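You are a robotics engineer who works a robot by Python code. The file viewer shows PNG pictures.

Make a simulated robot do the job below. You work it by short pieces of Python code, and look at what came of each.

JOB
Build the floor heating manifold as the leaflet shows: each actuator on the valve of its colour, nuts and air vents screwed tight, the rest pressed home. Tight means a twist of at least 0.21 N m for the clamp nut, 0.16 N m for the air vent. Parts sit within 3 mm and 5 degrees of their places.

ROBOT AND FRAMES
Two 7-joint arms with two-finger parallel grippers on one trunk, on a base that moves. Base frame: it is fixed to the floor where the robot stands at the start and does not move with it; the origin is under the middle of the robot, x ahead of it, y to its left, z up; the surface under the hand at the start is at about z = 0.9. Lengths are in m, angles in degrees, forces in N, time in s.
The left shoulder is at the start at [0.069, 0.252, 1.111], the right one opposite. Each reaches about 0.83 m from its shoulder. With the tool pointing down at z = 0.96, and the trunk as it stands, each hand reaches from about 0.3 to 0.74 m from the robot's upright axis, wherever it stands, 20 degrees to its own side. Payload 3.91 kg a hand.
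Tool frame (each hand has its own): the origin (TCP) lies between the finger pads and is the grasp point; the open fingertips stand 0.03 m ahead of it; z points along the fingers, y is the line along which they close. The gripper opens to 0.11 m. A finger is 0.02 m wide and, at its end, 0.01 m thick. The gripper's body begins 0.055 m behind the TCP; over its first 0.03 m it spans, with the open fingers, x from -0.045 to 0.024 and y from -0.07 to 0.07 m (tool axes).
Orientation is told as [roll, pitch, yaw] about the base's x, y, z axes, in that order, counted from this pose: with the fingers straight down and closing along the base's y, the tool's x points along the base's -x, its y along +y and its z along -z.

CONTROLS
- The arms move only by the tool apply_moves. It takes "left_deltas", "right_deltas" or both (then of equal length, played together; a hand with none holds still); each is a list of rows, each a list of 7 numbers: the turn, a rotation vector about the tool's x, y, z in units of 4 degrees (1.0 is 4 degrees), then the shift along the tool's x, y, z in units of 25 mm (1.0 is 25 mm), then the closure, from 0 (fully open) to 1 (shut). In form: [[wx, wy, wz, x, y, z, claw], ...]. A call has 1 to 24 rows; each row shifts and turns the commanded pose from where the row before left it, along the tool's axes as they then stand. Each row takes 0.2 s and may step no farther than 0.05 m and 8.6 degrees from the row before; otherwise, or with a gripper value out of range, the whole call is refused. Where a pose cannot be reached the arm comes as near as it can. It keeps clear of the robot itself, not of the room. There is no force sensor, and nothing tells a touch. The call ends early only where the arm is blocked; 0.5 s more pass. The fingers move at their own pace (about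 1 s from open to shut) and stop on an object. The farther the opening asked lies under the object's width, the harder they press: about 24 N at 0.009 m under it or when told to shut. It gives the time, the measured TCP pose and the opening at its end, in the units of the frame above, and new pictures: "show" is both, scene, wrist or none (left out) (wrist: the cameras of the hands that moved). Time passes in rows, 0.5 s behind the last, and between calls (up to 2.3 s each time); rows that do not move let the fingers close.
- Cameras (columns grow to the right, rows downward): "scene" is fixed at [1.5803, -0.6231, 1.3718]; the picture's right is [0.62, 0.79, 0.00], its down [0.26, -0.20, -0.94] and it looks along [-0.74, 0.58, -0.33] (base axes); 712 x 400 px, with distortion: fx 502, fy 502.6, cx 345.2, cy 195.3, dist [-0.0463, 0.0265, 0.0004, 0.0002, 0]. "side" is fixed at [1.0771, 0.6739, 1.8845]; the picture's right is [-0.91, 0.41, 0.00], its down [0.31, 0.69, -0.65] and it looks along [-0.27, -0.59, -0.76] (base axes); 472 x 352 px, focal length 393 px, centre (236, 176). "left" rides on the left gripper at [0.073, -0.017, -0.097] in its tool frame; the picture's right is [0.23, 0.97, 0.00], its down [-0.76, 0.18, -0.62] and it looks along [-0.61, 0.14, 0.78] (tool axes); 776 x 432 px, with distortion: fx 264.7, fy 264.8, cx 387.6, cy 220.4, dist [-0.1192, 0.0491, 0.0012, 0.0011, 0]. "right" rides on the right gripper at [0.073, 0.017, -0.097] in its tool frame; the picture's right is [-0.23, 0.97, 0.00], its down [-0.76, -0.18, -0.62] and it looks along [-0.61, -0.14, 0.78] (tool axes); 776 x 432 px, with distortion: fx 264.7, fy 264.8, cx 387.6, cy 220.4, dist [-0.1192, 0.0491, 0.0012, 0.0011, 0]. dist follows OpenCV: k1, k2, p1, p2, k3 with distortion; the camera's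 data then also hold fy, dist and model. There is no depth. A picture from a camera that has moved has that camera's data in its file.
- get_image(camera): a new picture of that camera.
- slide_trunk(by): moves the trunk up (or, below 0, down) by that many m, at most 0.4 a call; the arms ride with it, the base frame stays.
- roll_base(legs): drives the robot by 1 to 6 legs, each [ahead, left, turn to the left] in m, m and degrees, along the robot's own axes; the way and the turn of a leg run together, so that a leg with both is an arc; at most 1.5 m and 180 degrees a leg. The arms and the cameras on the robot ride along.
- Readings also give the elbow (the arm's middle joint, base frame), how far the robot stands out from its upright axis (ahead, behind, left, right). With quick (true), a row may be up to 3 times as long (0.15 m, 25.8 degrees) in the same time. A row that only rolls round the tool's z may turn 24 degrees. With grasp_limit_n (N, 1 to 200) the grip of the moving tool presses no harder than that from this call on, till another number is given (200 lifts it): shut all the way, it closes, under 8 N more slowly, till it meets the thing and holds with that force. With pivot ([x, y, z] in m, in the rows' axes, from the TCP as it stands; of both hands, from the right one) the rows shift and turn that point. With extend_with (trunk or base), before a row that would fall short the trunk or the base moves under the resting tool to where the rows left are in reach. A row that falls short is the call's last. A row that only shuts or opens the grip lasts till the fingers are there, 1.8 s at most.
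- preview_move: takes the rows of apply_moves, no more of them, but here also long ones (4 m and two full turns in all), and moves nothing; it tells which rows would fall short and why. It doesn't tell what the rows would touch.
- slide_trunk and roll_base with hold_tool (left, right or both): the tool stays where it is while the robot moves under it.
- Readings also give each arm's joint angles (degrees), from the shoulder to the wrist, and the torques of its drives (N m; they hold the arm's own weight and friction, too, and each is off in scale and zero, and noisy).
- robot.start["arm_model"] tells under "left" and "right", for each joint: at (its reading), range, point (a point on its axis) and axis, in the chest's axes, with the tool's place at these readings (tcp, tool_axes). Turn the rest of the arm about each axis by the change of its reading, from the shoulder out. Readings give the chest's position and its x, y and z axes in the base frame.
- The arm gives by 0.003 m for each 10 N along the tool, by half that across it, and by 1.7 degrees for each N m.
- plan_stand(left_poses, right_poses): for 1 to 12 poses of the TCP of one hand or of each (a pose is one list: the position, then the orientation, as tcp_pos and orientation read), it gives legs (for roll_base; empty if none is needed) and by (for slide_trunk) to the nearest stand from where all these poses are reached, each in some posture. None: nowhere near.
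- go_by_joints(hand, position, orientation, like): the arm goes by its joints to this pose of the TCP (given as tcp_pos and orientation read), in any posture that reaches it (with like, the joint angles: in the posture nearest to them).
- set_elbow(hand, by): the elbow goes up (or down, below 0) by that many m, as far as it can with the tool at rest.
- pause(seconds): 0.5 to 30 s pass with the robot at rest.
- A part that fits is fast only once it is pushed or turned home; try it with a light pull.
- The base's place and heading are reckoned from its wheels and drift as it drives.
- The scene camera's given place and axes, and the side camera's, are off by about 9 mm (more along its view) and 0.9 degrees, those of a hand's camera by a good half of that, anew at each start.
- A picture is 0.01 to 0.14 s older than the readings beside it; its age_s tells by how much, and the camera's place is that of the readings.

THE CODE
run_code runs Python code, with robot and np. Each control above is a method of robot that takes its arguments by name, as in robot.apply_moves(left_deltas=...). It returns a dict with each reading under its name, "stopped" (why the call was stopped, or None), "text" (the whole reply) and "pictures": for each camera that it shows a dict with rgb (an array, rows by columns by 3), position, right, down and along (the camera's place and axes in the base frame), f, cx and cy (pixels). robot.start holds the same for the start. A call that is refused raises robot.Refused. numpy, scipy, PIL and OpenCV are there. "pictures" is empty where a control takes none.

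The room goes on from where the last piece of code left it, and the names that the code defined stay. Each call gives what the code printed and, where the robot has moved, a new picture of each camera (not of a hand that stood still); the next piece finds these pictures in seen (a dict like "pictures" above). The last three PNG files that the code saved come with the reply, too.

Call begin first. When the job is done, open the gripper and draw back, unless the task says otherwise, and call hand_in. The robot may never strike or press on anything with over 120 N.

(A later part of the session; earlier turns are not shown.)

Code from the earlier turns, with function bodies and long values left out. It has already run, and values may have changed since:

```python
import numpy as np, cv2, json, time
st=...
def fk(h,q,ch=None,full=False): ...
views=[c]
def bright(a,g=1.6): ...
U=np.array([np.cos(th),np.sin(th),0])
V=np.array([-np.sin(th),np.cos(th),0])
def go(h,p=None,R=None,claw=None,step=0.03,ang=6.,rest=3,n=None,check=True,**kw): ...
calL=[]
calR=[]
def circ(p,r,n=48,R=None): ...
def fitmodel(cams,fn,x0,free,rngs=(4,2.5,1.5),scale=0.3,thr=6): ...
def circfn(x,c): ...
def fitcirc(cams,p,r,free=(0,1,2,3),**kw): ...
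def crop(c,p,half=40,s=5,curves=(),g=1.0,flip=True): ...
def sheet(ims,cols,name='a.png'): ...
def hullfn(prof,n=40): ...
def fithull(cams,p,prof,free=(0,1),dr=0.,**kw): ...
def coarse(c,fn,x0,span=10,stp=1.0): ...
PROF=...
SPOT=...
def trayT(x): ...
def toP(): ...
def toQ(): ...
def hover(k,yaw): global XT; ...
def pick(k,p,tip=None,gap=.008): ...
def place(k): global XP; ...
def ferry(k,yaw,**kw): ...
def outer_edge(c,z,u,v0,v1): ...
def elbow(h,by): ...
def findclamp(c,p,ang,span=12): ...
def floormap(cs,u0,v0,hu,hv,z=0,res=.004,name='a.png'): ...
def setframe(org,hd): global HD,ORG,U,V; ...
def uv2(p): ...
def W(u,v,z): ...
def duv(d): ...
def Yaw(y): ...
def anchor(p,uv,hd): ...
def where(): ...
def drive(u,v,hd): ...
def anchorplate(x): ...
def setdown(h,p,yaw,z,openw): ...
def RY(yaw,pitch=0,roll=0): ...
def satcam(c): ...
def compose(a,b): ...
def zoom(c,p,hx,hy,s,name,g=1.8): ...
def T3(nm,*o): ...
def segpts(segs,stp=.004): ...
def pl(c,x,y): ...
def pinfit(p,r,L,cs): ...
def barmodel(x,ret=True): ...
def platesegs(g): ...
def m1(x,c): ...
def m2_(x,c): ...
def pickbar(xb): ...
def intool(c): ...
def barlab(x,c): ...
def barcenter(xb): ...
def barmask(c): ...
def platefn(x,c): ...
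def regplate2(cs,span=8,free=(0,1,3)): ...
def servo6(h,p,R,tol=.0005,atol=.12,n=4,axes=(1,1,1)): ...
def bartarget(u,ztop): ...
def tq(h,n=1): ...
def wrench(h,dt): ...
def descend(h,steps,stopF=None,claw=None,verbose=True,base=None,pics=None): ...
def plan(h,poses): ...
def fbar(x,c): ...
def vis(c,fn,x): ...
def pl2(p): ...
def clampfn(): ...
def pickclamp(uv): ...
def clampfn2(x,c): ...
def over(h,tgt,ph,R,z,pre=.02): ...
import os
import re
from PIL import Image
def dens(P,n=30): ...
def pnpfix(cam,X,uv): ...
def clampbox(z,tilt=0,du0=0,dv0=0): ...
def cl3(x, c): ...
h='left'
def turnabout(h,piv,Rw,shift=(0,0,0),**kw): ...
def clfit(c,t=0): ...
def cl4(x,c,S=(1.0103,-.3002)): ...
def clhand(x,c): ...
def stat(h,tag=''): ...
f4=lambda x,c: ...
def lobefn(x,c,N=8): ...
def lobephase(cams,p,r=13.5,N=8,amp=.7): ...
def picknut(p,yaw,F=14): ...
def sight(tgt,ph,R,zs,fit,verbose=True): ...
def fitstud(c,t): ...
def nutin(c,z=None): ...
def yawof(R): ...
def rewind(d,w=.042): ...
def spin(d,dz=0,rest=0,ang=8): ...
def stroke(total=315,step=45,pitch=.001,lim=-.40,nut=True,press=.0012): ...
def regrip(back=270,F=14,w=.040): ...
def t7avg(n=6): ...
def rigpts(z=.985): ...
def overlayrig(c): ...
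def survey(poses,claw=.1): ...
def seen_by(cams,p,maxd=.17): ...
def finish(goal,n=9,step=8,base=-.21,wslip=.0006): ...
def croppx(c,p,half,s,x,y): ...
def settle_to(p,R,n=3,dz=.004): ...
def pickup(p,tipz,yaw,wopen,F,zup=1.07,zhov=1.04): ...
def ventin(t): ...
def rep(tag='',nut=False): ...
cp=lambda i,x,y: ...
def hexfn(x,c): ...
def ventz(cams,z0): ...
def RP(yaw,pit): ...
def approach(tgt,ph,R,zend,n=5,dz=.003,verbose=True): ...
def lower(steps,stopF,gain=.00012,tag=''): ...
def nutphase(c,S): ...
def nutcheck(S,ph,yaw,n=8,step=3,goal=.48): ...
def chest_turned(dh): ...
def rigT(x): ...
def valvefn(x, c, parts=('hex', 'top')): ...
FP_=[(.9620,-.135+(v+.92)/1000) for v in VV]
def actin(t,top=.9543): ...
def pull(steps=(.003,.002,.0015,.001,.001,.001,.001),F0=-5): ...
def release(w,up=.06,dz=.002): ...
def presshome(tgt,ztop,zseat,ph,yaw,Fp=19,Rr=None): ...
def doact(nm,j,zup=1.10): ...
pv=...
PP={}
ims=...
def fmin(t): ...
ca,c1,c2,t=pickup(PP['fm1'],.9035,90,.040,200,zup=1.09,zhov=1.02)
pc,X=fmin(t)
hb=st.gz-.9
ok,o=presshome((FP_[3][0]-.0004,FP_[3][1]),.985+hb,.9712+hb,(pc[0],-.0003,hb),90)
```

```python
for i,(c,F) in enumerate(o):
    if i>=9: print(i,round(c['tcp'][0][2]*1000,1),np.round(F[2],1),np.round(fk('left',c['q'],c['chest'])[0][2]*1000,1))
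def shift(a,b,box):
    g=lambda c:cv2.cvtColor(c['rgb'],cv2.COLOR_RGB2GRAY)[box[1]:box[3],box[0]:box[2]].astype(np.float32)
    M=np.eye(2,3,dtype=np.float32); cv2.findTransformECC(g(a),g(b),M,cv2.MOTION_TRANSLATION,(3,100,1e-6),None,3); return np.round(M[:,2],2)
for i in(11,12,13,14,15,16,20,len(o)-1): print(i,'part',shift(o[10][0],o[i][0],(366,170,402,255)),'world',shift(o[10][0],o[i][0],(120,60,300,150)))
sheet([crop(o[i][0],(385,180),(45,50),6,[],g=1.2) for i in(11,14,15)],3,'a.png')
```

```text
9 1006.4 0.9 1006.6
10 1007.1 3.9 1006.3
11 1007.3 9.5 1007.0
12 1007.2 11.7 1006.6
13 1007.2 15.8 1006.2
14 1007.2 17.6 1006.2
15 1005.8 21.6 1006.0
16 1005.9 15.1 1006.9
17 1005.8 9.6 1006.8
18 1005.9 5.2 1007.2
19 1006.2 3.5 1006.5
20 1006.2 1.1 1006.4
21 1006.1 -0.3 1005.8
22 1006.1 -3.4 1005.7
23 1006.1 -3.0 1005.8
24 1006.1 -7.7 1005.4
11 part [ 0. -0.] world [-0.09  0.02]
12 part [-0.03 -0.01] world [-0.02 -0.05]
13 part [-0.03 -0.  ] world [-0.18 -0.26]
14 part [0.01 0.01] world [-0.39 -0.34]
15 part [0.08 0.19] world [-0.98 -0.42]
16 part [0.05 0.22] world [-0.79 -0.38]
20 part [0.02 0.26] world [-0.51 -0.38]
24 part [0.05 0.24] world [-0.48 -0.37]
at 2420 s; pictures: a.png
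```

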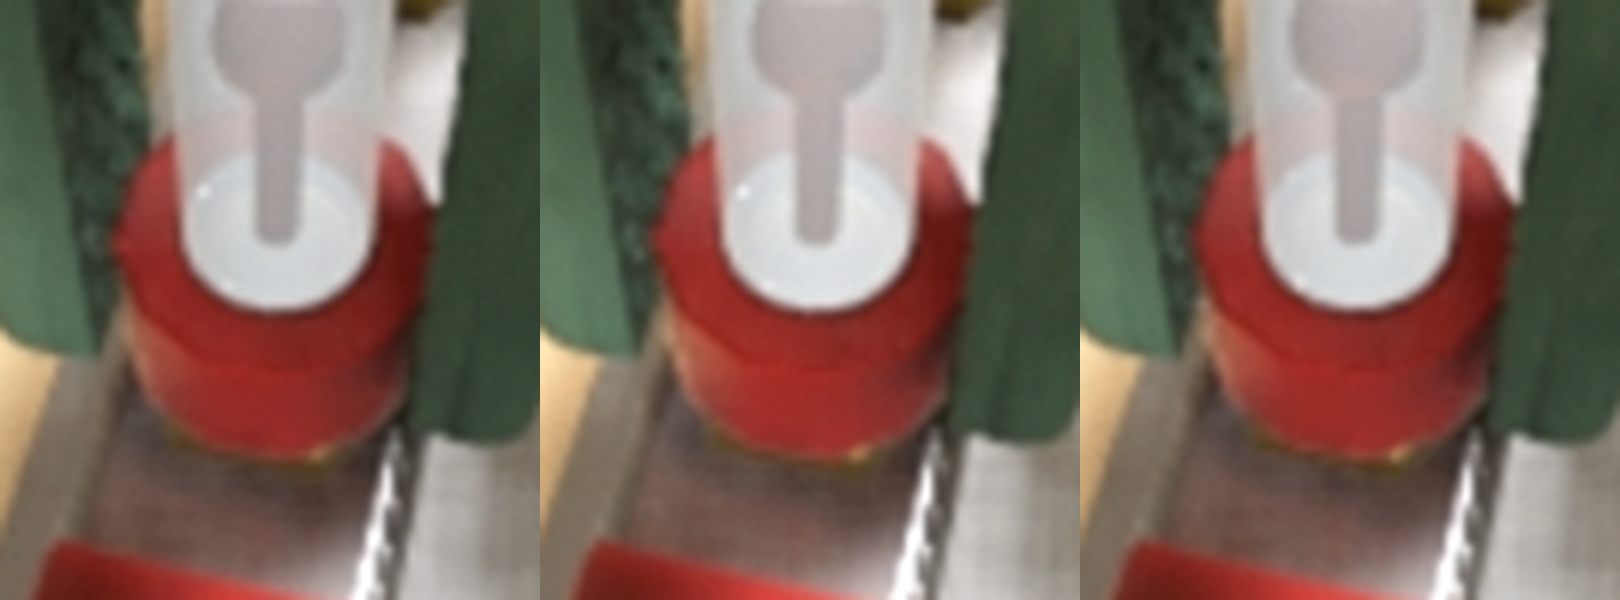

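```python
def dofm(nm,j,yaw=90,via=None):
    ca,c1,c2,t=pickup(PP[nm],.9035,yaw,.040,200,zup=1.09,zhov=1.03); pc,X=fmin(t); assert .025<c2['w']<.029 and abs(pc[0])<.0013
    hb=st.gz-.9
    if via: via()
    ok,o=presshome((FP_[j][0]-.0004,FP_[j][1]-.0002),.985+hb,.9725+hb,(pc[0]*.7,-.0003,hb),90,Fp=17)
    sheet([crop(t,(385,200),(75,75),4,X,g=1.1),crop(o[-1][0],(385,190),(75,75),4,[],g=1.1)],2,'a.png')
    if ok: release(.042,.085)
    return ok
dofm('fm2',2)
```

```text
settled: err [-0.2 -0.9 -0. ] est [-0.3 -0.8 -0.1] rot [-0.21 -0.19 -0.11] [92.5, 44.1, -83.2, 86.8, 79.7, -86.0, -28.4]
w 0.0257 0.0257 gz 0.9334371294301428
in hand [-0.9019 -0.3247 19.9371] (23, 0.28) top [ -0.1746   0.6757 -16.5629] (18, 0.85)
approach errs [1.4 3.3] [-1.4 -0.1] [-1.3 -0.7] [ 0.7 -0.3] [-0.4 -0. ] [ 0.2 -0.1] rot [-0.11 -0.01 -0.14] [96.4, 72.5, -78.0, 116.5, 87.9, -93.0, -27.3]
z 1020.1 uv [-48.3  10.2] F [ 0.2 -0.1  0.5] t7 -0.14 w 0.0257
z 1018.6 uv [-49.5  10.9] F [ 0.1 -0.1  0.5] t7 -0.21 w 0.0257
z 1016.7 uv [-48.3  10.7] F [ 0.7 -0.7  0.6] t7 -0.21 w 0.0257
z 1015.0 uv [-48.2  10.4] F [ 1.8 -2.1  0.3] t7 -0.18 w 0.0257
z 1014.4 uv [-47.1  10.9] F [-1.7 -2.7  1.8] t7 -0.18 w 0.0257
z 1012.4 uv [-47.4  10.2] F [-0.3 -0.3  0.5] t7 -0.17 w 0.0256
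z 1011.0 uv [-47.7  10.4] F [-0.  -0.1  1.2] t7 -0.21 w 0.0256
z 1009.9 uv [-47.7  10.3] F [-0.3 -0.3  0.1] t7 -0.17 w 0.0256
z 1007.4 uv [-48.    9.7] F [-0.2  1.7  0.6] t7 -0.17 w 0.0256
z 1007.0 uv [-47.9   9.5] F [0.1 0.4 1.2] t7 -0.15 w 0.0256
z 1005.4 uv [-48.2  10. ] F [1.2 2.4 2.2] t7 -0.18 w 0.0256
z 1005.4 uv [-48.  10.] F [ 0.4 -0.2  4.9] t7 -0.15 w 0.0256
z 1005.4 uv [-48.   10.1] F [ 0.7 -0.4  7.9] t7 -0.17 w 0.0256
z 1005.2 uv [-48.3   9.6] F [-0.6  1.  11.1] t7 -0.18 w 0.0256
z 1005.2 uv [-48.4   9.7] F [ 0.9 -0.4 12.8] t7 -0.12 w 0.0256
z 1005.5 uv [-48.5   9.6] F [ 3.  -0.2 17. ] t7 -0.12 w 0.0256
up: z 1005.6 F [2.7 0.8 9.8]
up: z 1005.5 F [2.3 1.3 4.5]
up: z 1005.4 F [1.6 1.9 2.1]
up: z 1005.5 F [0.1 0.2 3.8]
up: z 1005.4 F [-0.9  2.2 -1. ]
up: z 1004.7 F [ 1.1  2.7 -3.4]
up: z 1005.1 F [ 0.5  1.6 -5.9]
fast
at 2470 s; pictures: scene, left, side, a.png
```

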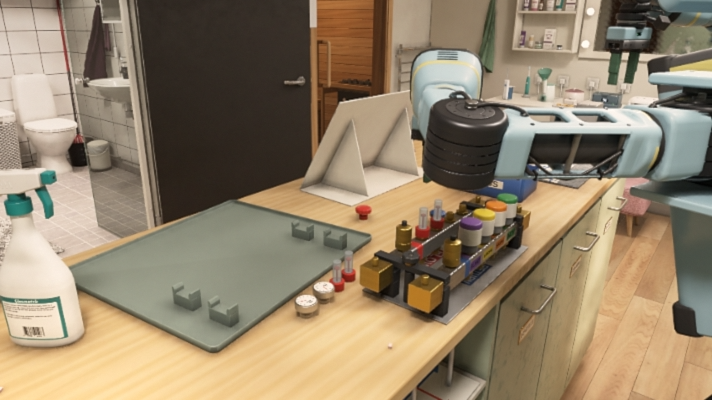

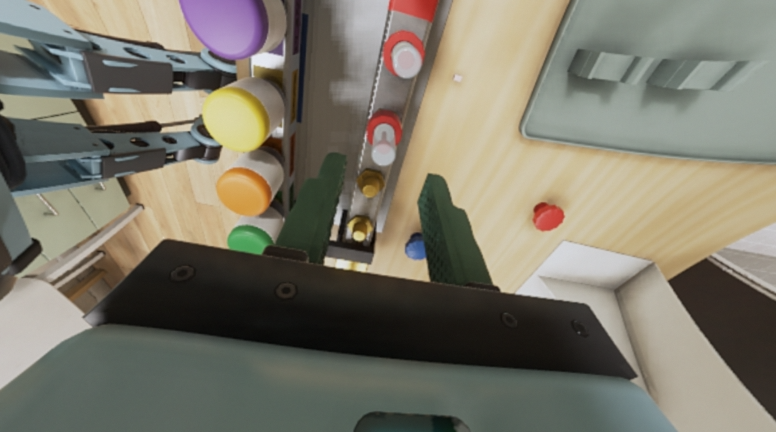

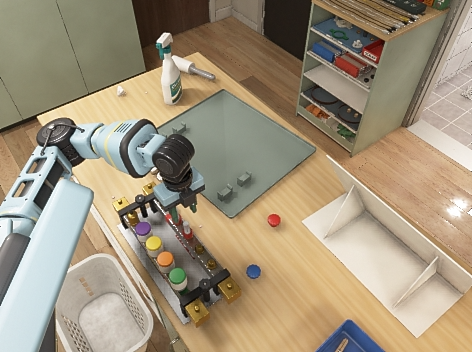

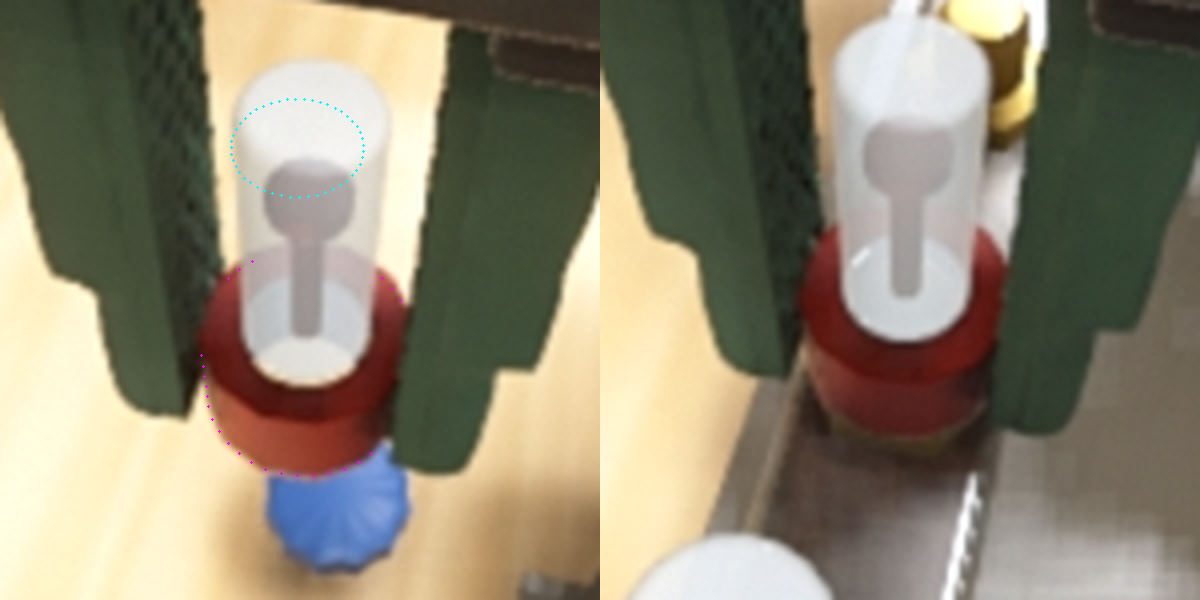

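```python
def tofar():
    go(h,W(.89,-.2,1.10),RY(180),rest=0,ang=8); go(h,W(.88,-.31,1.10),RY(270),rest=0,ang=8)
def back90():
    go(h,W(.89,-.22,1.10),RY(180),rest=0,ang=8); go(h,W(.93,-.1,1.10),RY(90),rest=0,ang=8)
tofar(); dofm('fm3',1,270,back90)
```

```text
settled: err [-0.7 -0.1  0.4] est [-0.5  0.1 -0.1] rot [ 0.18  0.11 -0.18] [92.0, 79.5, -86.1, 86.8, 87.9, -77.9, 116.5]
w 0.0271 0.0271 gz 0.9337047208459278
in hand [-0.6247 -0.3131 20.2047] (25, 0.28) top [  1.7596   0.1866 -16.2953] (24, 0.39)
approach errs [2.2 1.9] [-0.5  0.3] [-0.9  2. ] [-0.   0.7] [-0.5 -0. ] [ 0.4 -0.6] rot [ 0.06  0.13 -0.33] [99.0, 64.2, -80.1, 115.7, 87.6, -93.5, -20.0]
z 1019.7 uv [-49.3  65.2] F [ 0.3 -0.1  0.6] t7 -0.20 w 0.0271
z 1019.6 uv [-49.2  65.8] F [0.8 0.5 1.7] t7 -0.17 w 0.0271
z 1018.7 uv [-49.3  65.3] F [1.2 2.1 2.6] t7 -0.21 w 0.0271
z 1015.1 uv [-48.2  65.9] F [0.5 0.5 0.9] t7 -0.14 w 0.0271
z 1014.0 uv [-48.3  66. ] F [2.1 1.3 0.7] t7 -0.20 w 0.0271
z 1012.0 uv [-48.5  65.5] F [3.2 0.2 1.4] t7 -0.17 w 0.0271
z 1011.4 uv [-48.8  65.4] F [ 0.4 -0.1  1.4] t7 -0.22 w 0.0271
z 1009.6 uv [-48.1  65.9] F [ 0.3 -0.2  1. ] t7 -0.17 w 0.0271
z 1007.5 uv [-48.7  66.1] F [-0.  -0.1  1. ] t7 -0.17 w 0.0271
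z 1006.5 uv [-48.7  65.5] F [ 0.  -0.3  0.1] t7 -0.18 w 0.0271
z 1006.3 uv [-48.3  66. ] F [ 2.9 -2.6  3.4] t7 -0.18 w 0.0271
z 1006.7 uv [-48.   65.7] F [ 0.5 -1.5  6.8] t7 -0.21 w 0.0271
z 1006.3 uv [-48.   65.9] F [ 2.  -3.2 11.6] t7 -0.17 w 0.0271
z 1005.8 uv [-48.7  66.4] F [ 3.3 -4.8 16.4] t7 -0.18 w 0.0271
z 1006.3 uv [-48.3  66.6] F [ 1.8 -2.8 17.2] t7 -0.21 w 0.0271
up: z 1006.7 F [ 1.4 -2.1 11.2]
up: z 1006.4 F [1.8 0.2 3. ]
up: z 1006.4 F [1.9 1.1 1.7]
up: z 1006.3 F [1.6 1.4 0. ]
up: z 1006.2 F [ 0.3  3.2 -2.1]
up: z 1006.1 F [ 1.6  2.  -3.5]
up: z 1006.1 F [ 1.2  2.1 -4. ]
up: z 1006.3 F [ 0.   4.2 -8.4]
fast
at 2529 s; pictures: scene, left, side, a.png
```

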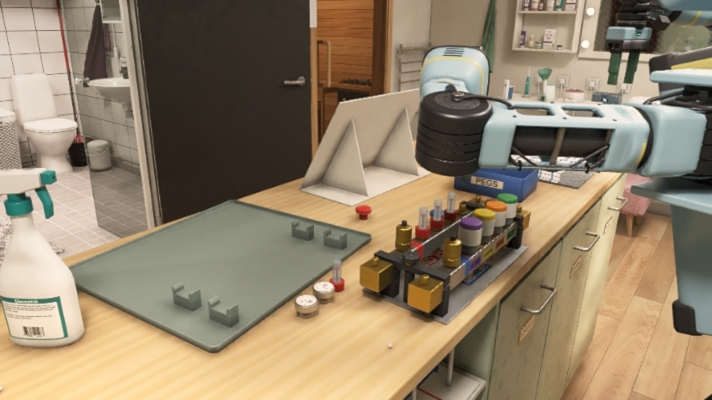

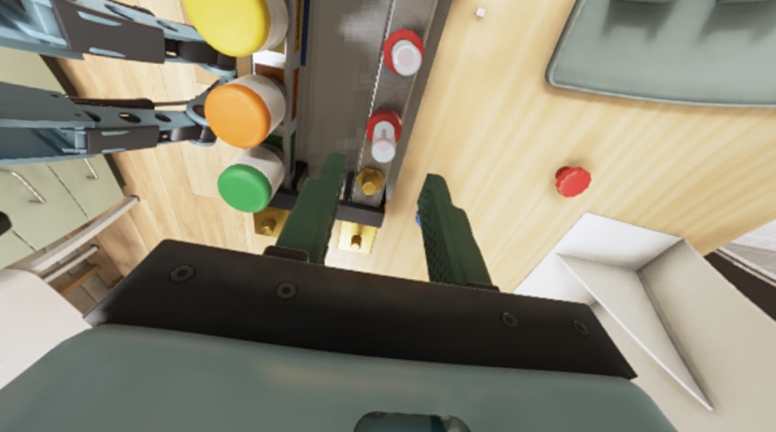

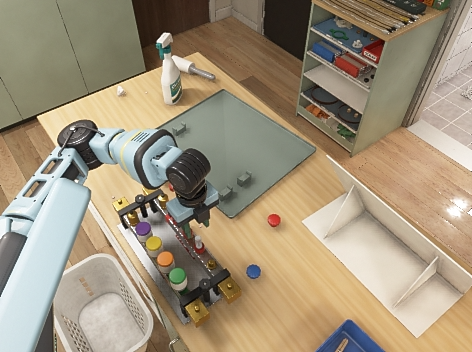

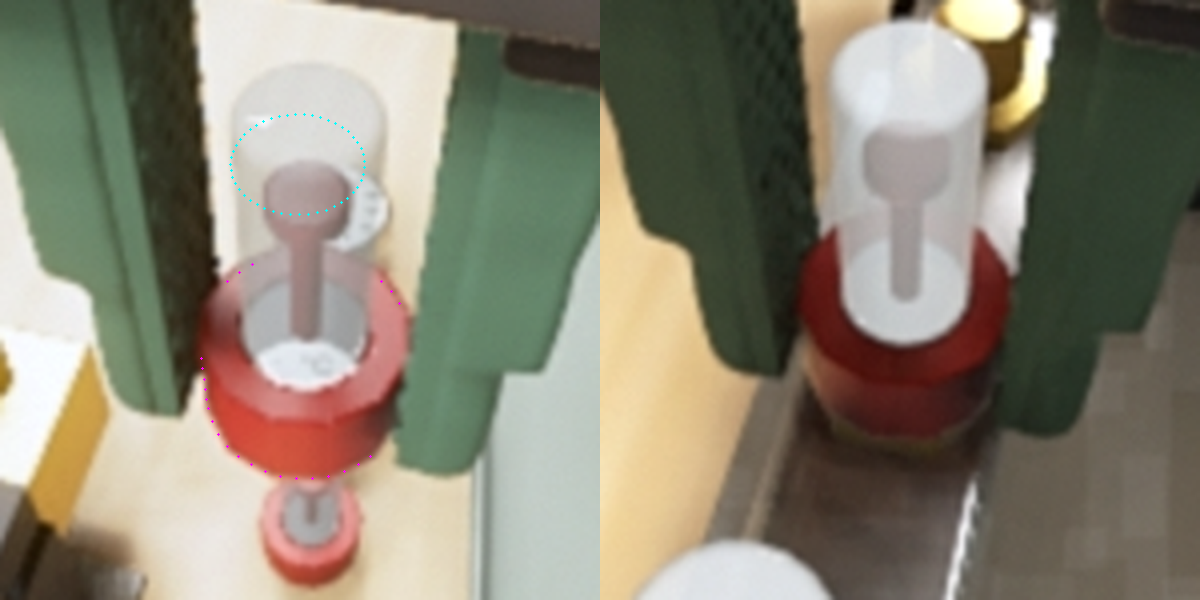

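```python
tofar(); dofm('fm4',0,270,back90)
```

```text
settled: err [ 0.2  1.  -0.8] est [ 0.1  0.6 -0.3] rot [ 0.08  0.06 -0.14] [84.0, 82.8, -77.5, 84.6, 88.2, -78.2, 110.7]
w 0.0257 0.0257 gz 0.933045514953203
in hand [-1.0712 -0.5002 19.5455] (23, 0.23) top [  1.4206   0.047  -16.9545] (21, 0.41)
approach errs [1.1 2.2] [ 0.1 -0.3] [-0.9 -0.1] [-1.3 -0.1] [-0.1  0.1] [-0.5  0.2] rot [ 0.1   0.01 -0.03] [97.9, 54.7, -76.5, 113.1, 86.4, -96.8, -13.3]
z 1018.8 uv [-48.3 122.8] F [-0.1 -0.3 -0.1] t7 -0.15 w 0.0255
z 1017.7 uv [-48.4 122.9] F [ 0.3 -0.4  0.6] t7 -0.20 w 0.0255
z 1016.7 uv [-47.9 122.7] F [-0.8 -1.8  1.9] t7 -0.14 w 0.0255
z 1014.5 uv [-49.  121.7] F [ 0.1 -0.1  0.2] t7 -0.18 w 0.0255
z 1013.6 uv [-48.8 121.1] F [0.2 0.  0.2] t7 -0.18 w 0.0255
z 1012.0 uv [-47.9 121.6] F [-0.1  0.  -0.1] t7 -0.19 w 0.0255
z 1010.9 uv [-48.7 122.5] F [ 1.7 -1.4  0.5] t7 -0.17 w 0.0255
z 1009.4 uv [-48.5 122.2] F [ 0.1 -0.1 -0.1] t7 -0.22 w 0.0255
z 1007.5 uv [-48.3 122.1] F [-0.1 -0.1  0.1] t7 -0.20 w 0.0255
z 1005.6 uv [-48.5 122. ] F [-0.   0.2 -0.2] t7 -0.17 w 0.0255
z 1005.4 uv [-48.2 121.6] F [ 0.9 -0.8  2.8] t7 -0.16 w 0.0255
z 1005.5 uv [-48.3 121.5] F [2.  0.  7.2] t7 -0.18 w 0.0255
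z 1005.4 uv [-48.1 121.5] F [ 2.4 -3.4 12.1] t7 -0.16 w 0.0255
z 1005.6 uv [-48.1 121.6] F [ 2.6 -4.1 13.3] t7 -0.13 w 0.0255
z 1005.8 uv [-48.5 121.8] F [ 0.9 -2.5 14.6] t7 -0.13 w 0.0255
z 1005.6 uv [-48.7 122. ] F [ 0.6 -5.4 16.7] t7 -0.10 w 0.0254
z 1004.9 uv [-48.2 122.3] F [-0.4 -4.  17.9] t7 -0.08 w 0.0255
up: z 1004.7 F [ 0.8 -2.2 13.3]
up: z 1004.7 F [ 0.5 -1.6  9.1]
up: z 1004.7 F [ 0.1 -1.   6.9]
up: z 1004.6 F [ 0.2 -0.7  5.7]
up: z 1004.6 F [-0.1 -0.5  3.4]
up: z 1004.6 F [-0.6 -0.3  1.3]
up: z 1004.7 F [-0.7  0.4 -0.3]
up: z 1004.7 F [-0.4  0.5 -3.7]
up: z 1004.6 F [-0.   0.9 -6.6]
fast
at 2590 s; pictures: scene, left, side, a.png
```

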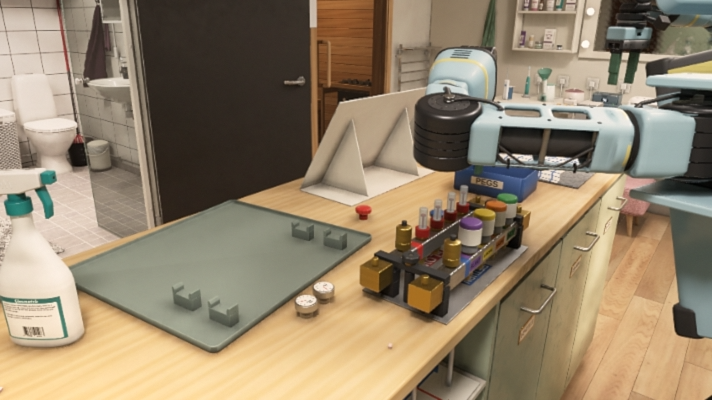

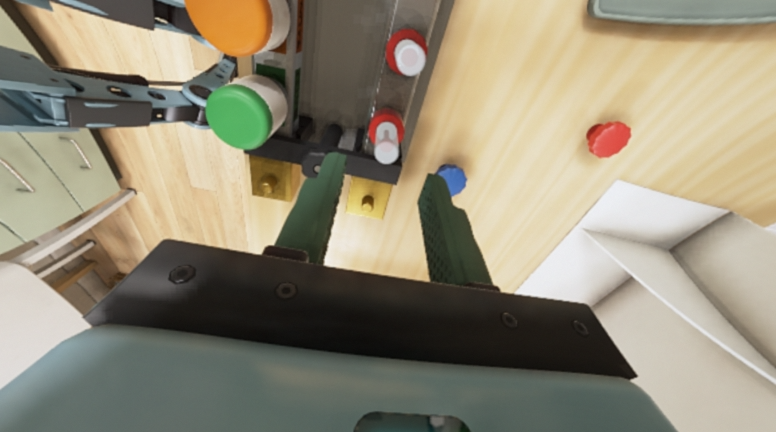

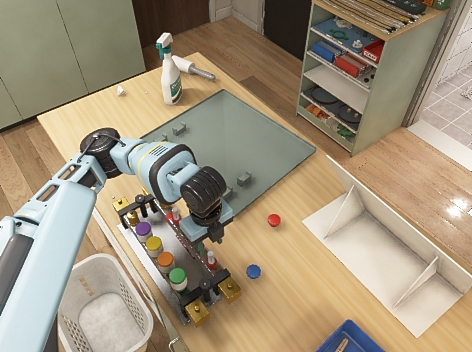

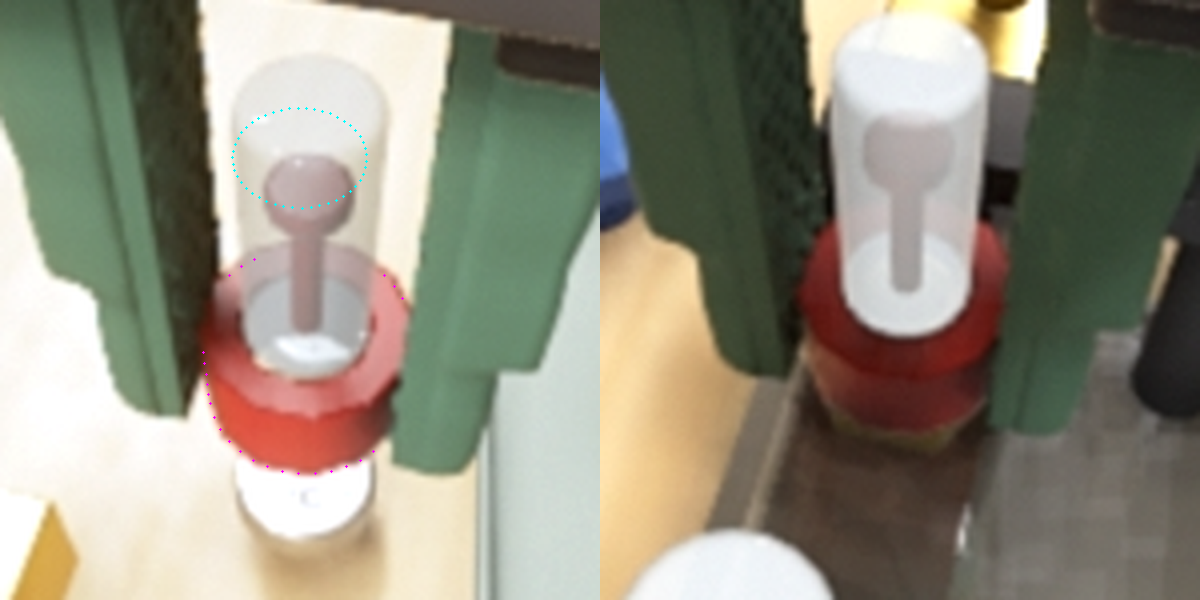

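```python
L=views+calL[:6]+calR[:4]; print(len(views),len(calL),len(calR))
sheet([np.array(Image.fromarray(c['rgb']).resize((388,216)).rotate(180)) for c in L][:20],4,'a.png')
```

```text
3 9 11
at 2590 s; pictures: a.png
```

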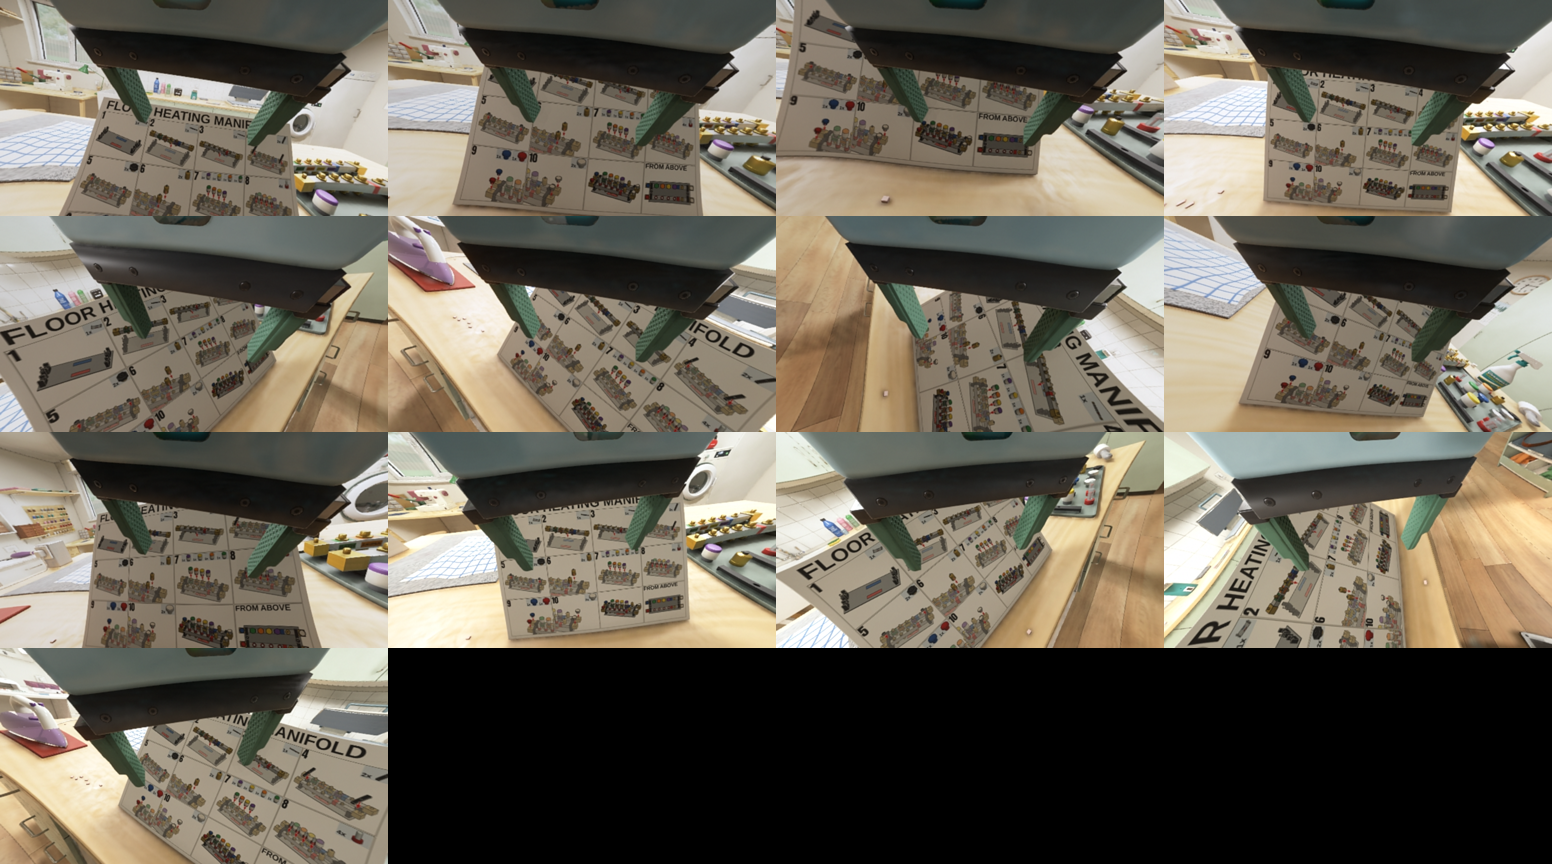

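```python
a=Image.fromarray(bright(views[2]['rgb'],1.7)).rotate(180); b=Image.fromarray(bright(views[1]['rgb'],1.7)).rotate(180)
im=Image.new('RGB',(1560,1240)); im.paste(a.crop((10,185,270,325)).resize((1040,560),Image.LANCZOS),(0,0)); im.paste(a.crop((270,215,530,328)).resize((1560,678),Image.LANCZOS),(0,560)); im.save('a.png')
c=calL[5]; Image.fromarray(bright(c['rgb'],1.7)).rotate(180).crop((200,300,640,432)).resize((1760,528),Image.LANCZOS).save('b.png')
print([k for k in os.listdir('pics') if not re.match(r'\d+_',k)][:20])
```

```text
[]
at 2590 s; pictures: a.png, b.png
```

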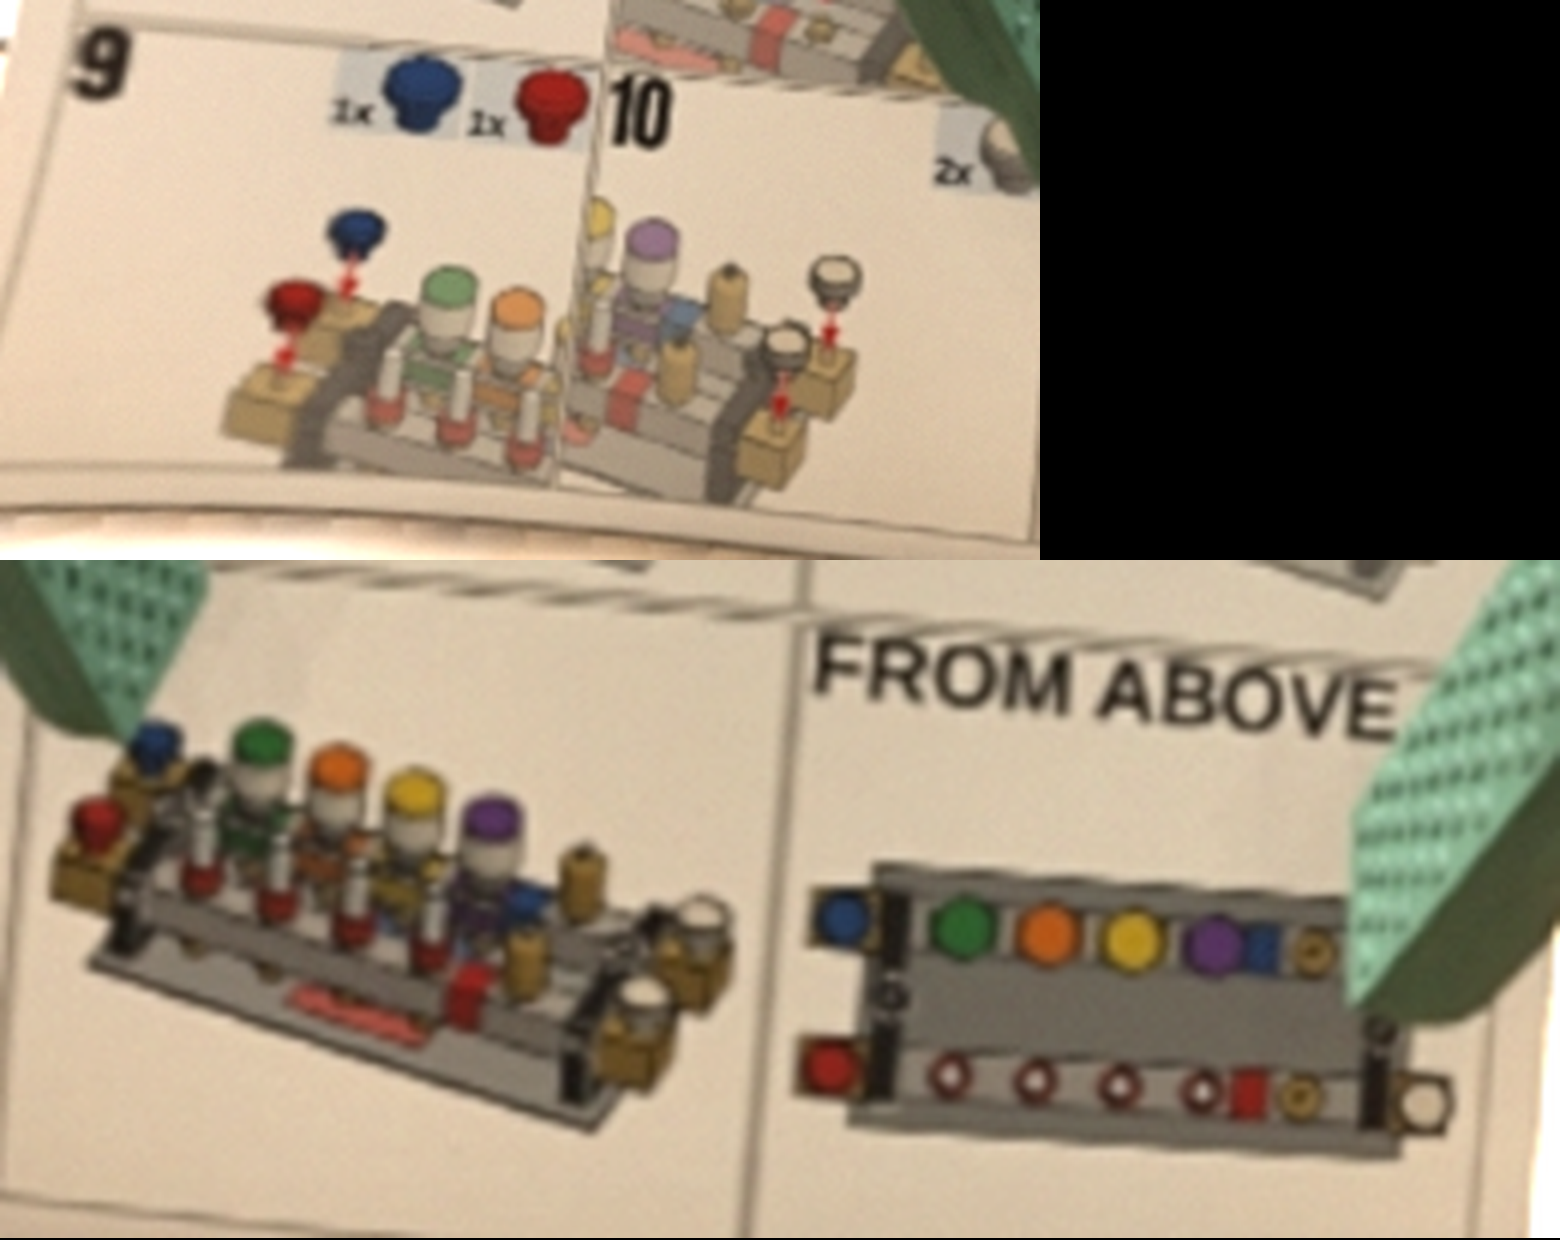

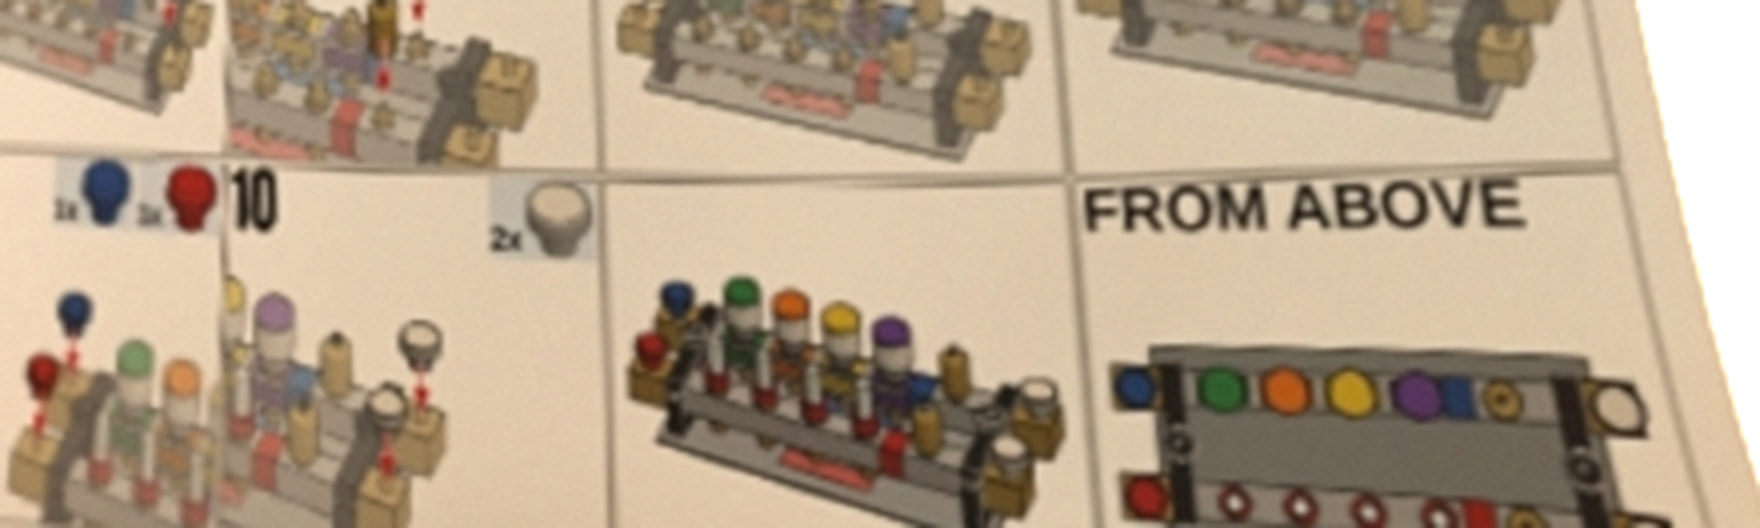

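```python
ev=survey([(1.0,.07,1.09,90),(1.02,.10,1.05,100),(1.03,.09,1.05,180),(.94,.09,1.05,180),(.98,.09,1.05,235),(1.0,.08,1.06,140)])
def blockfn(x,c):
    # x: u,v (mm, in the counter frame), top z, half u, v-, v+, pin top z, pin r
    O=W(x[0]/1000,x[1]/1000,x[2]/1000); a,b0,b1=x[3]/1000,x[4]/1000,x[5]/1000
    P=[O+U*p+V*q for p,q in((a,-b0),(a,b1),(-a,b1),(-a,-b0),(a,-b0))]
    X=np.vstack([np.linspace(P[i],P[i+1],14)[1:-1] for i in range(4)]); T=np.vstack([np.tile((P[i+1]-P[i])/np.linalg.norm(P[i+1]-P[i]),(12,1)) for i in range(4)])
    keep=np.ones(48,bool); keep[(36 if x[1]>0 else 12):(48 if x[1]>0 else 24)]=False
    Xc,Tc=circfn(np.r_[O[:2]*1000,x[6],x[7]],c)
    return np.vstack([X[keep],Xc]),np.vstack([T[keep],Tc])
EP={};ims=[]
def endpin(nm,u,v,cams,b=(22,22)):
    cams=seen_by(cams,W(u,v,.98),.13)
    x,q=fitmodel(cams,blockfn,[u*1000,v*1000,970.5,20,b[0],b[1],982.5,4.6],(0,1,2,3,5 if v>0 else 4,6,7),rngs=(4,3,2,1.5)); print(nm,len(cams),x,q); EP[nm]=(x[0]/1000,x[1]/1000)
    return [crop(c,W(u,v,.975),55,3.5,[blockfn(x,c)[0]]) for c in (cams*4)[:4]]
ims=endpin('R+',1.0587,.0645,ev)+endpin('F+',.962,.065,ev); sheet(ims,4,'a.png')
```

```text
R+ 5 [1058.1317   65.4528  969.7382   19.2929   22.       20.8216  982.0369    4.7338] (396, 0.47)
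F+ 5 [961.422   66.0458 967.3544  19.5645  22.      22.2933 981.0815   5.5365] (404, 0.45)
at 2603 s; pictures: scene, left, side, a.png
```

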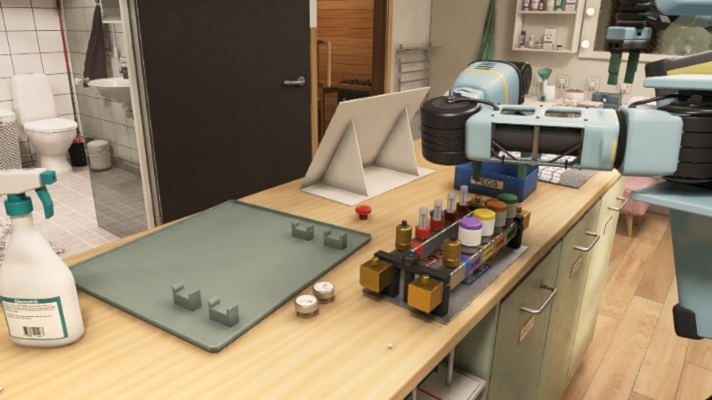

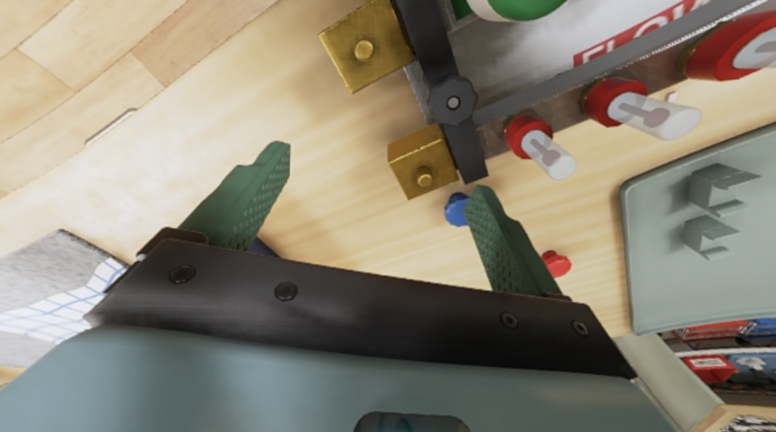

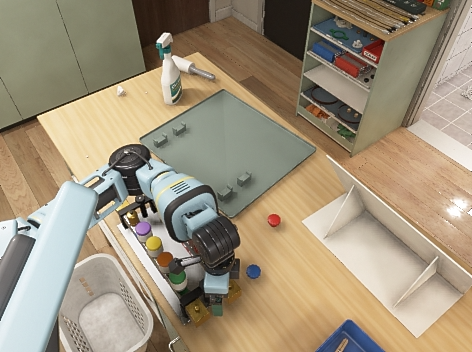

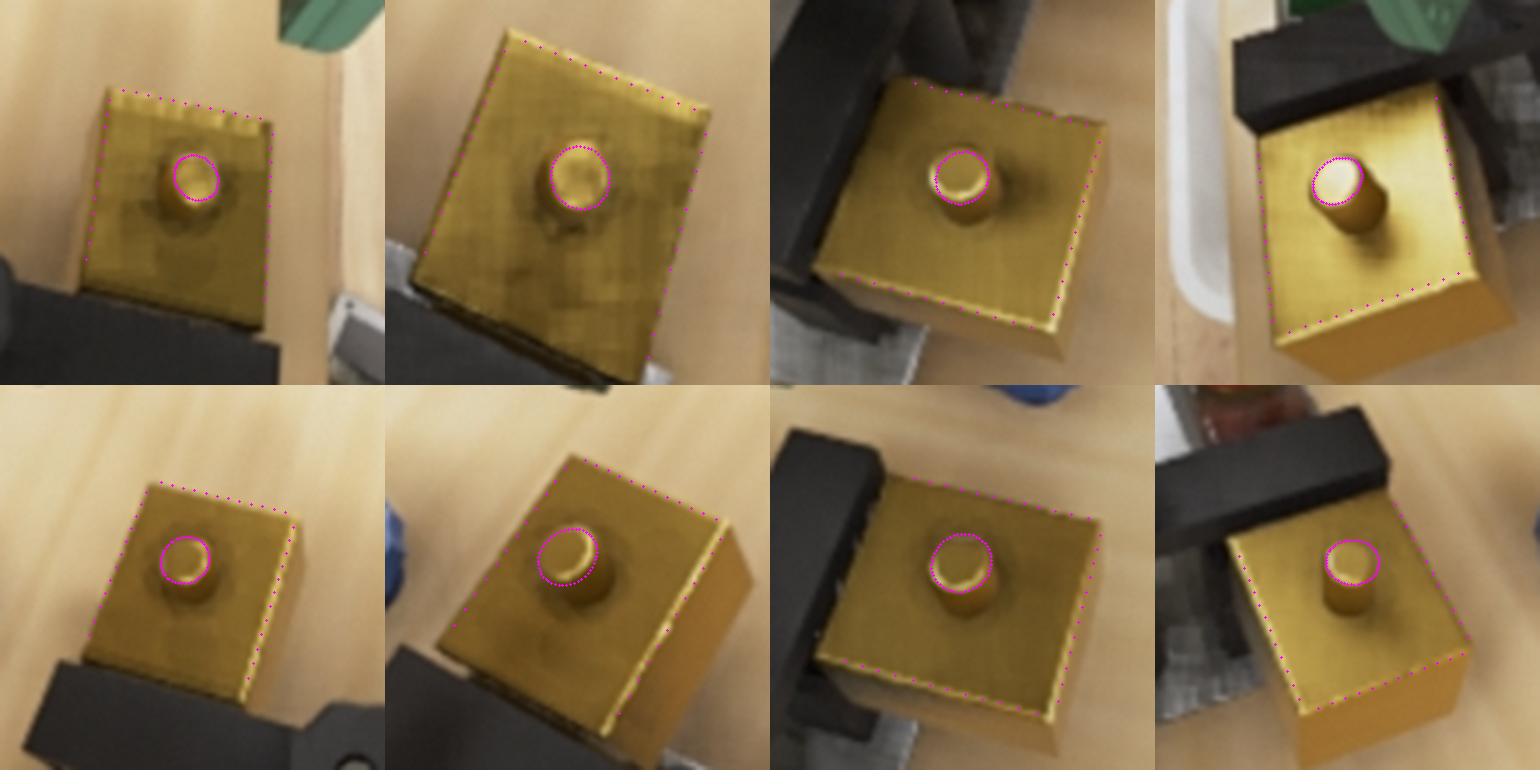

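```python
def whin(t,prof,top,dr=.6,lim=.0165):
    t['mask']=np.full((432,776),255,np.uint8)
    hf=hullfn([(-a,b) for a,b in prof]); x0=np.r_[0,-.4,(st.gz-top)*1000,dr]; X,T=hf(x0,t); keep=np.abs(X[:,1])<lim
    f=lambda x,c:tuple(a[keep] for a in hf(x,c))
    x,q=fitmodel([t],f,x0,(0,1,3),rngs=(3,2,1.5)); print('in hand',x,q); return x[:3]/1000,[f(x,t)[0]]
go(h,W(.95,.08,1.09),RY(90),rest=0,ang=8)
ca,c1,c2,t=pickup(PP['blue'],.912,90,.052,200,zup=1.08,zhov=1.03); pc,X=whin(t,PROF['wheel'],.928)
sheet([crop(k,(385,190),(65,65),5,X,g=1.2) for k in (intool(c1),t)],2,'a.png')
```

```text
settled: err [-0.4 -0.5  0.7] est [-0.2 -0.2  0.4] rot [ 0.25 -0.05 -0.18] [94.3, 38.3, -82.1, 84.5, 79.5, -88.1, -25.3]
w 0.0366 0.0366 gz 0.9425305900156727
in hand [-0.6352 -0.5799 14.5306  0.9739] (26, 0.58)
at 2618 s; pictures: scene, left, side, a.png
```

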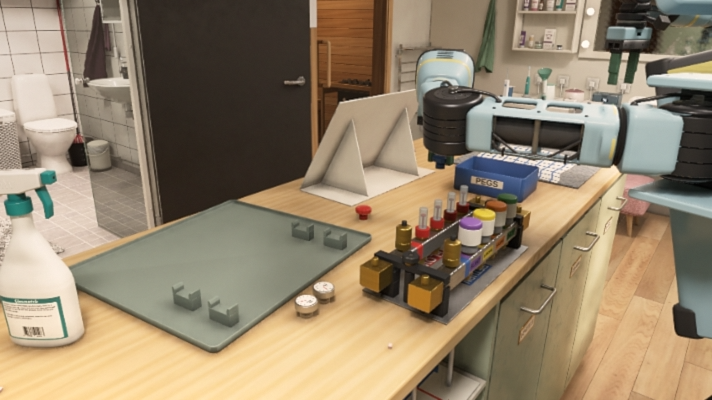

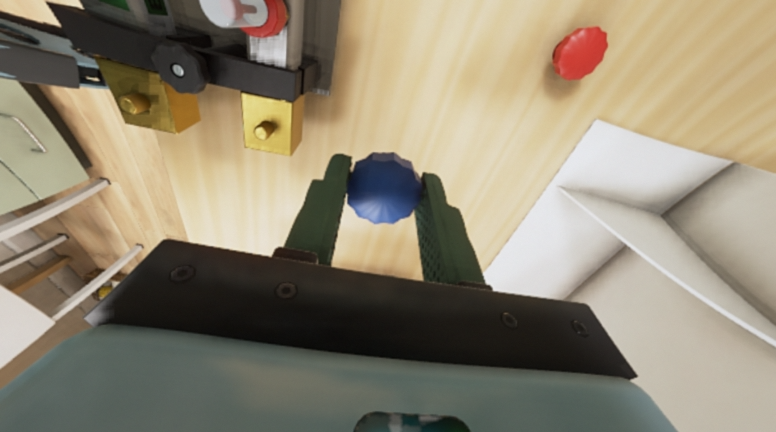

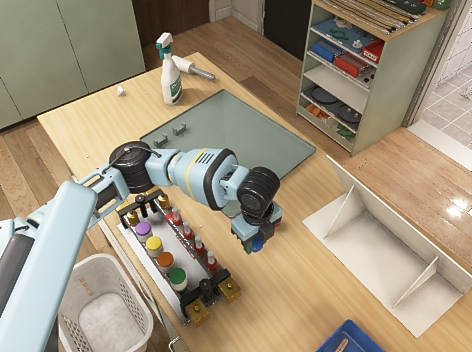

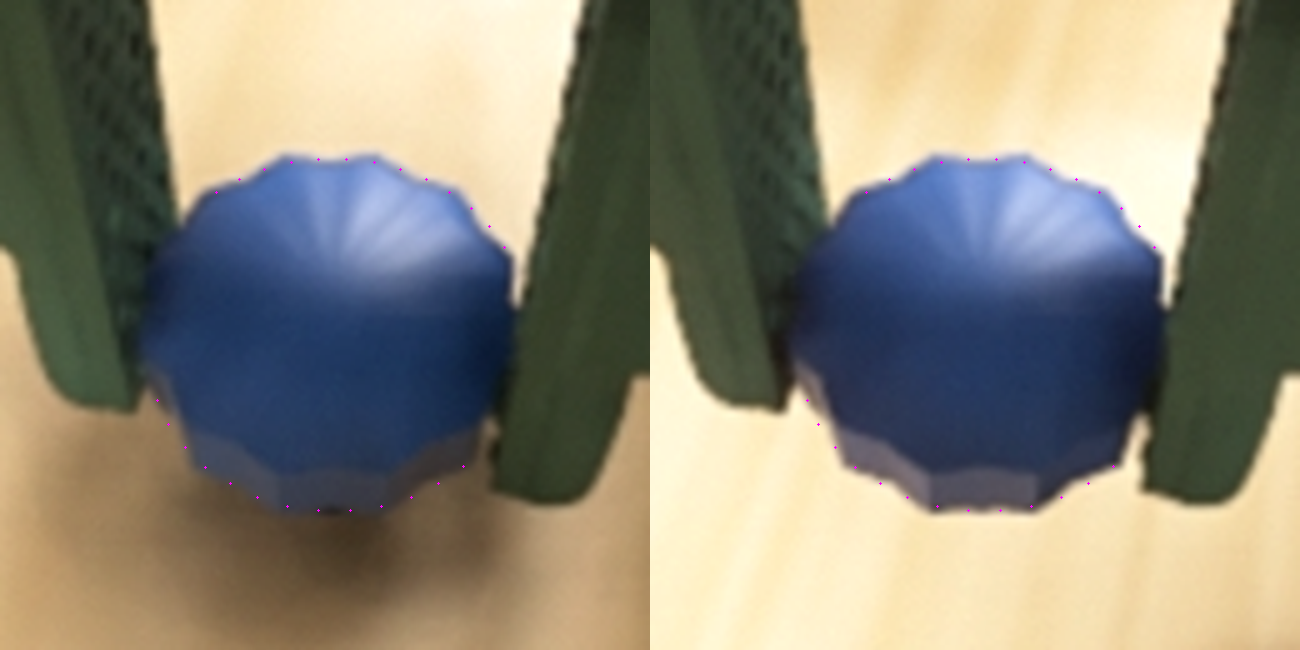

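```python
hb=st.gz-.9
ok,o=presshome((1.0581,.0649),.982+hb,.9695+hb,(pc[0]*.6,-.0003,hb),90,Fp=16)
sheet([crop(o[-1][0],(385,180),(75,75),4,[],g=1.2)],1,'a.png')
if ok: release(.054,.075)
```

```text
approach errs [0.6 1.7] [0.1 0.1] [0.1 1.1] [-0.2  0.1] [ 0.6 -0.1] [-0.1 -0.2] rot [-0.23 -0.17 -0.12] [99.2, 42.6, -78.6, 124.5, 88.0, -98.3, 10.3]
z 1026.1 uv [ 47.5 200.1] F [ 0.3 -0.1  0.8] t7 -0.16 w 0.0366
z 1026.0 uv [ 46.9 200.3] F [ 0.2 -0.1  0.4] t7 -0.16 w 0.0366
z 1024.3 uv [ 47.6 199.7] F [ 0.  -0.1  0.1] t7 -0.16 w 0.0366
z 1022.0 uv [ 46.8 199.7] F [ 0.3 -0.1  0.3] t7 -0.16 w 0.0366
z 1020.1 uv [ 48.1 200. ] F [-0.1  0.2  0.2] t7 -0.17 w 0.0366
z 1019.1 uv [ 47.6 199.8] F [0.4 0.  0.7] t7 -0.20 w 0.0366
z 1018.8 uv [ 48.3 200. ] F [0.2 0.2 0.1] t7 -0.20 w 0.0366
z 1016.4 uv [ 47.3 200.1] F [0.5 0.2 0.4] t7 -0.18 w 0.0366
z 1015.0 uv [ 47.6 198.7] F [-0.1  0.   0.7] t7 -0.19 w 0.0366
z 1013.1 uv [ 47.4 199.4] F [ 0.1 -0.   0.6] t7 -0.18 w 0.0366
z 1012.6 uv [ 48.3 199.3] F [-1.4 -0.9  2.6] t7 -0.22 w 0.0366
z 1012.4 uv [ 48.  199.6] F [-0.1 -1.2  8. ] t7 -0.20 w 0.0366
z 1012.5 uv [ 48.1 199.5] F [ 0.6 -1.4 10.4] t7 -0.21 w 0.0366
z 1012.5 uv [ 48.2 199.5] F [ 0.6 -1.9 12.9] t7 -0.23 w 0.0366
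z 1012.5 uv [ 48.2 199.5] F [-1.  -4.2 17.5] t7 -0.16 w 0.0366
up: z 1012.5 F [ 0.  -1.2  8.2]
up: z 1012.5 F [ 0.1 -0.4  4. ]
up: z 1012.5 F [-0.  -0.1  1.6]
up: z 1012.5 F [ 1.4 -1.7  0.6]
up: z 1012.5 F [ 1.1 -1.2 -3.3]
up: z 1013.0 F [ 0.6  0.2 -5.5]
fast
at 2650 s; pictures: scene, left, side, a.png
```

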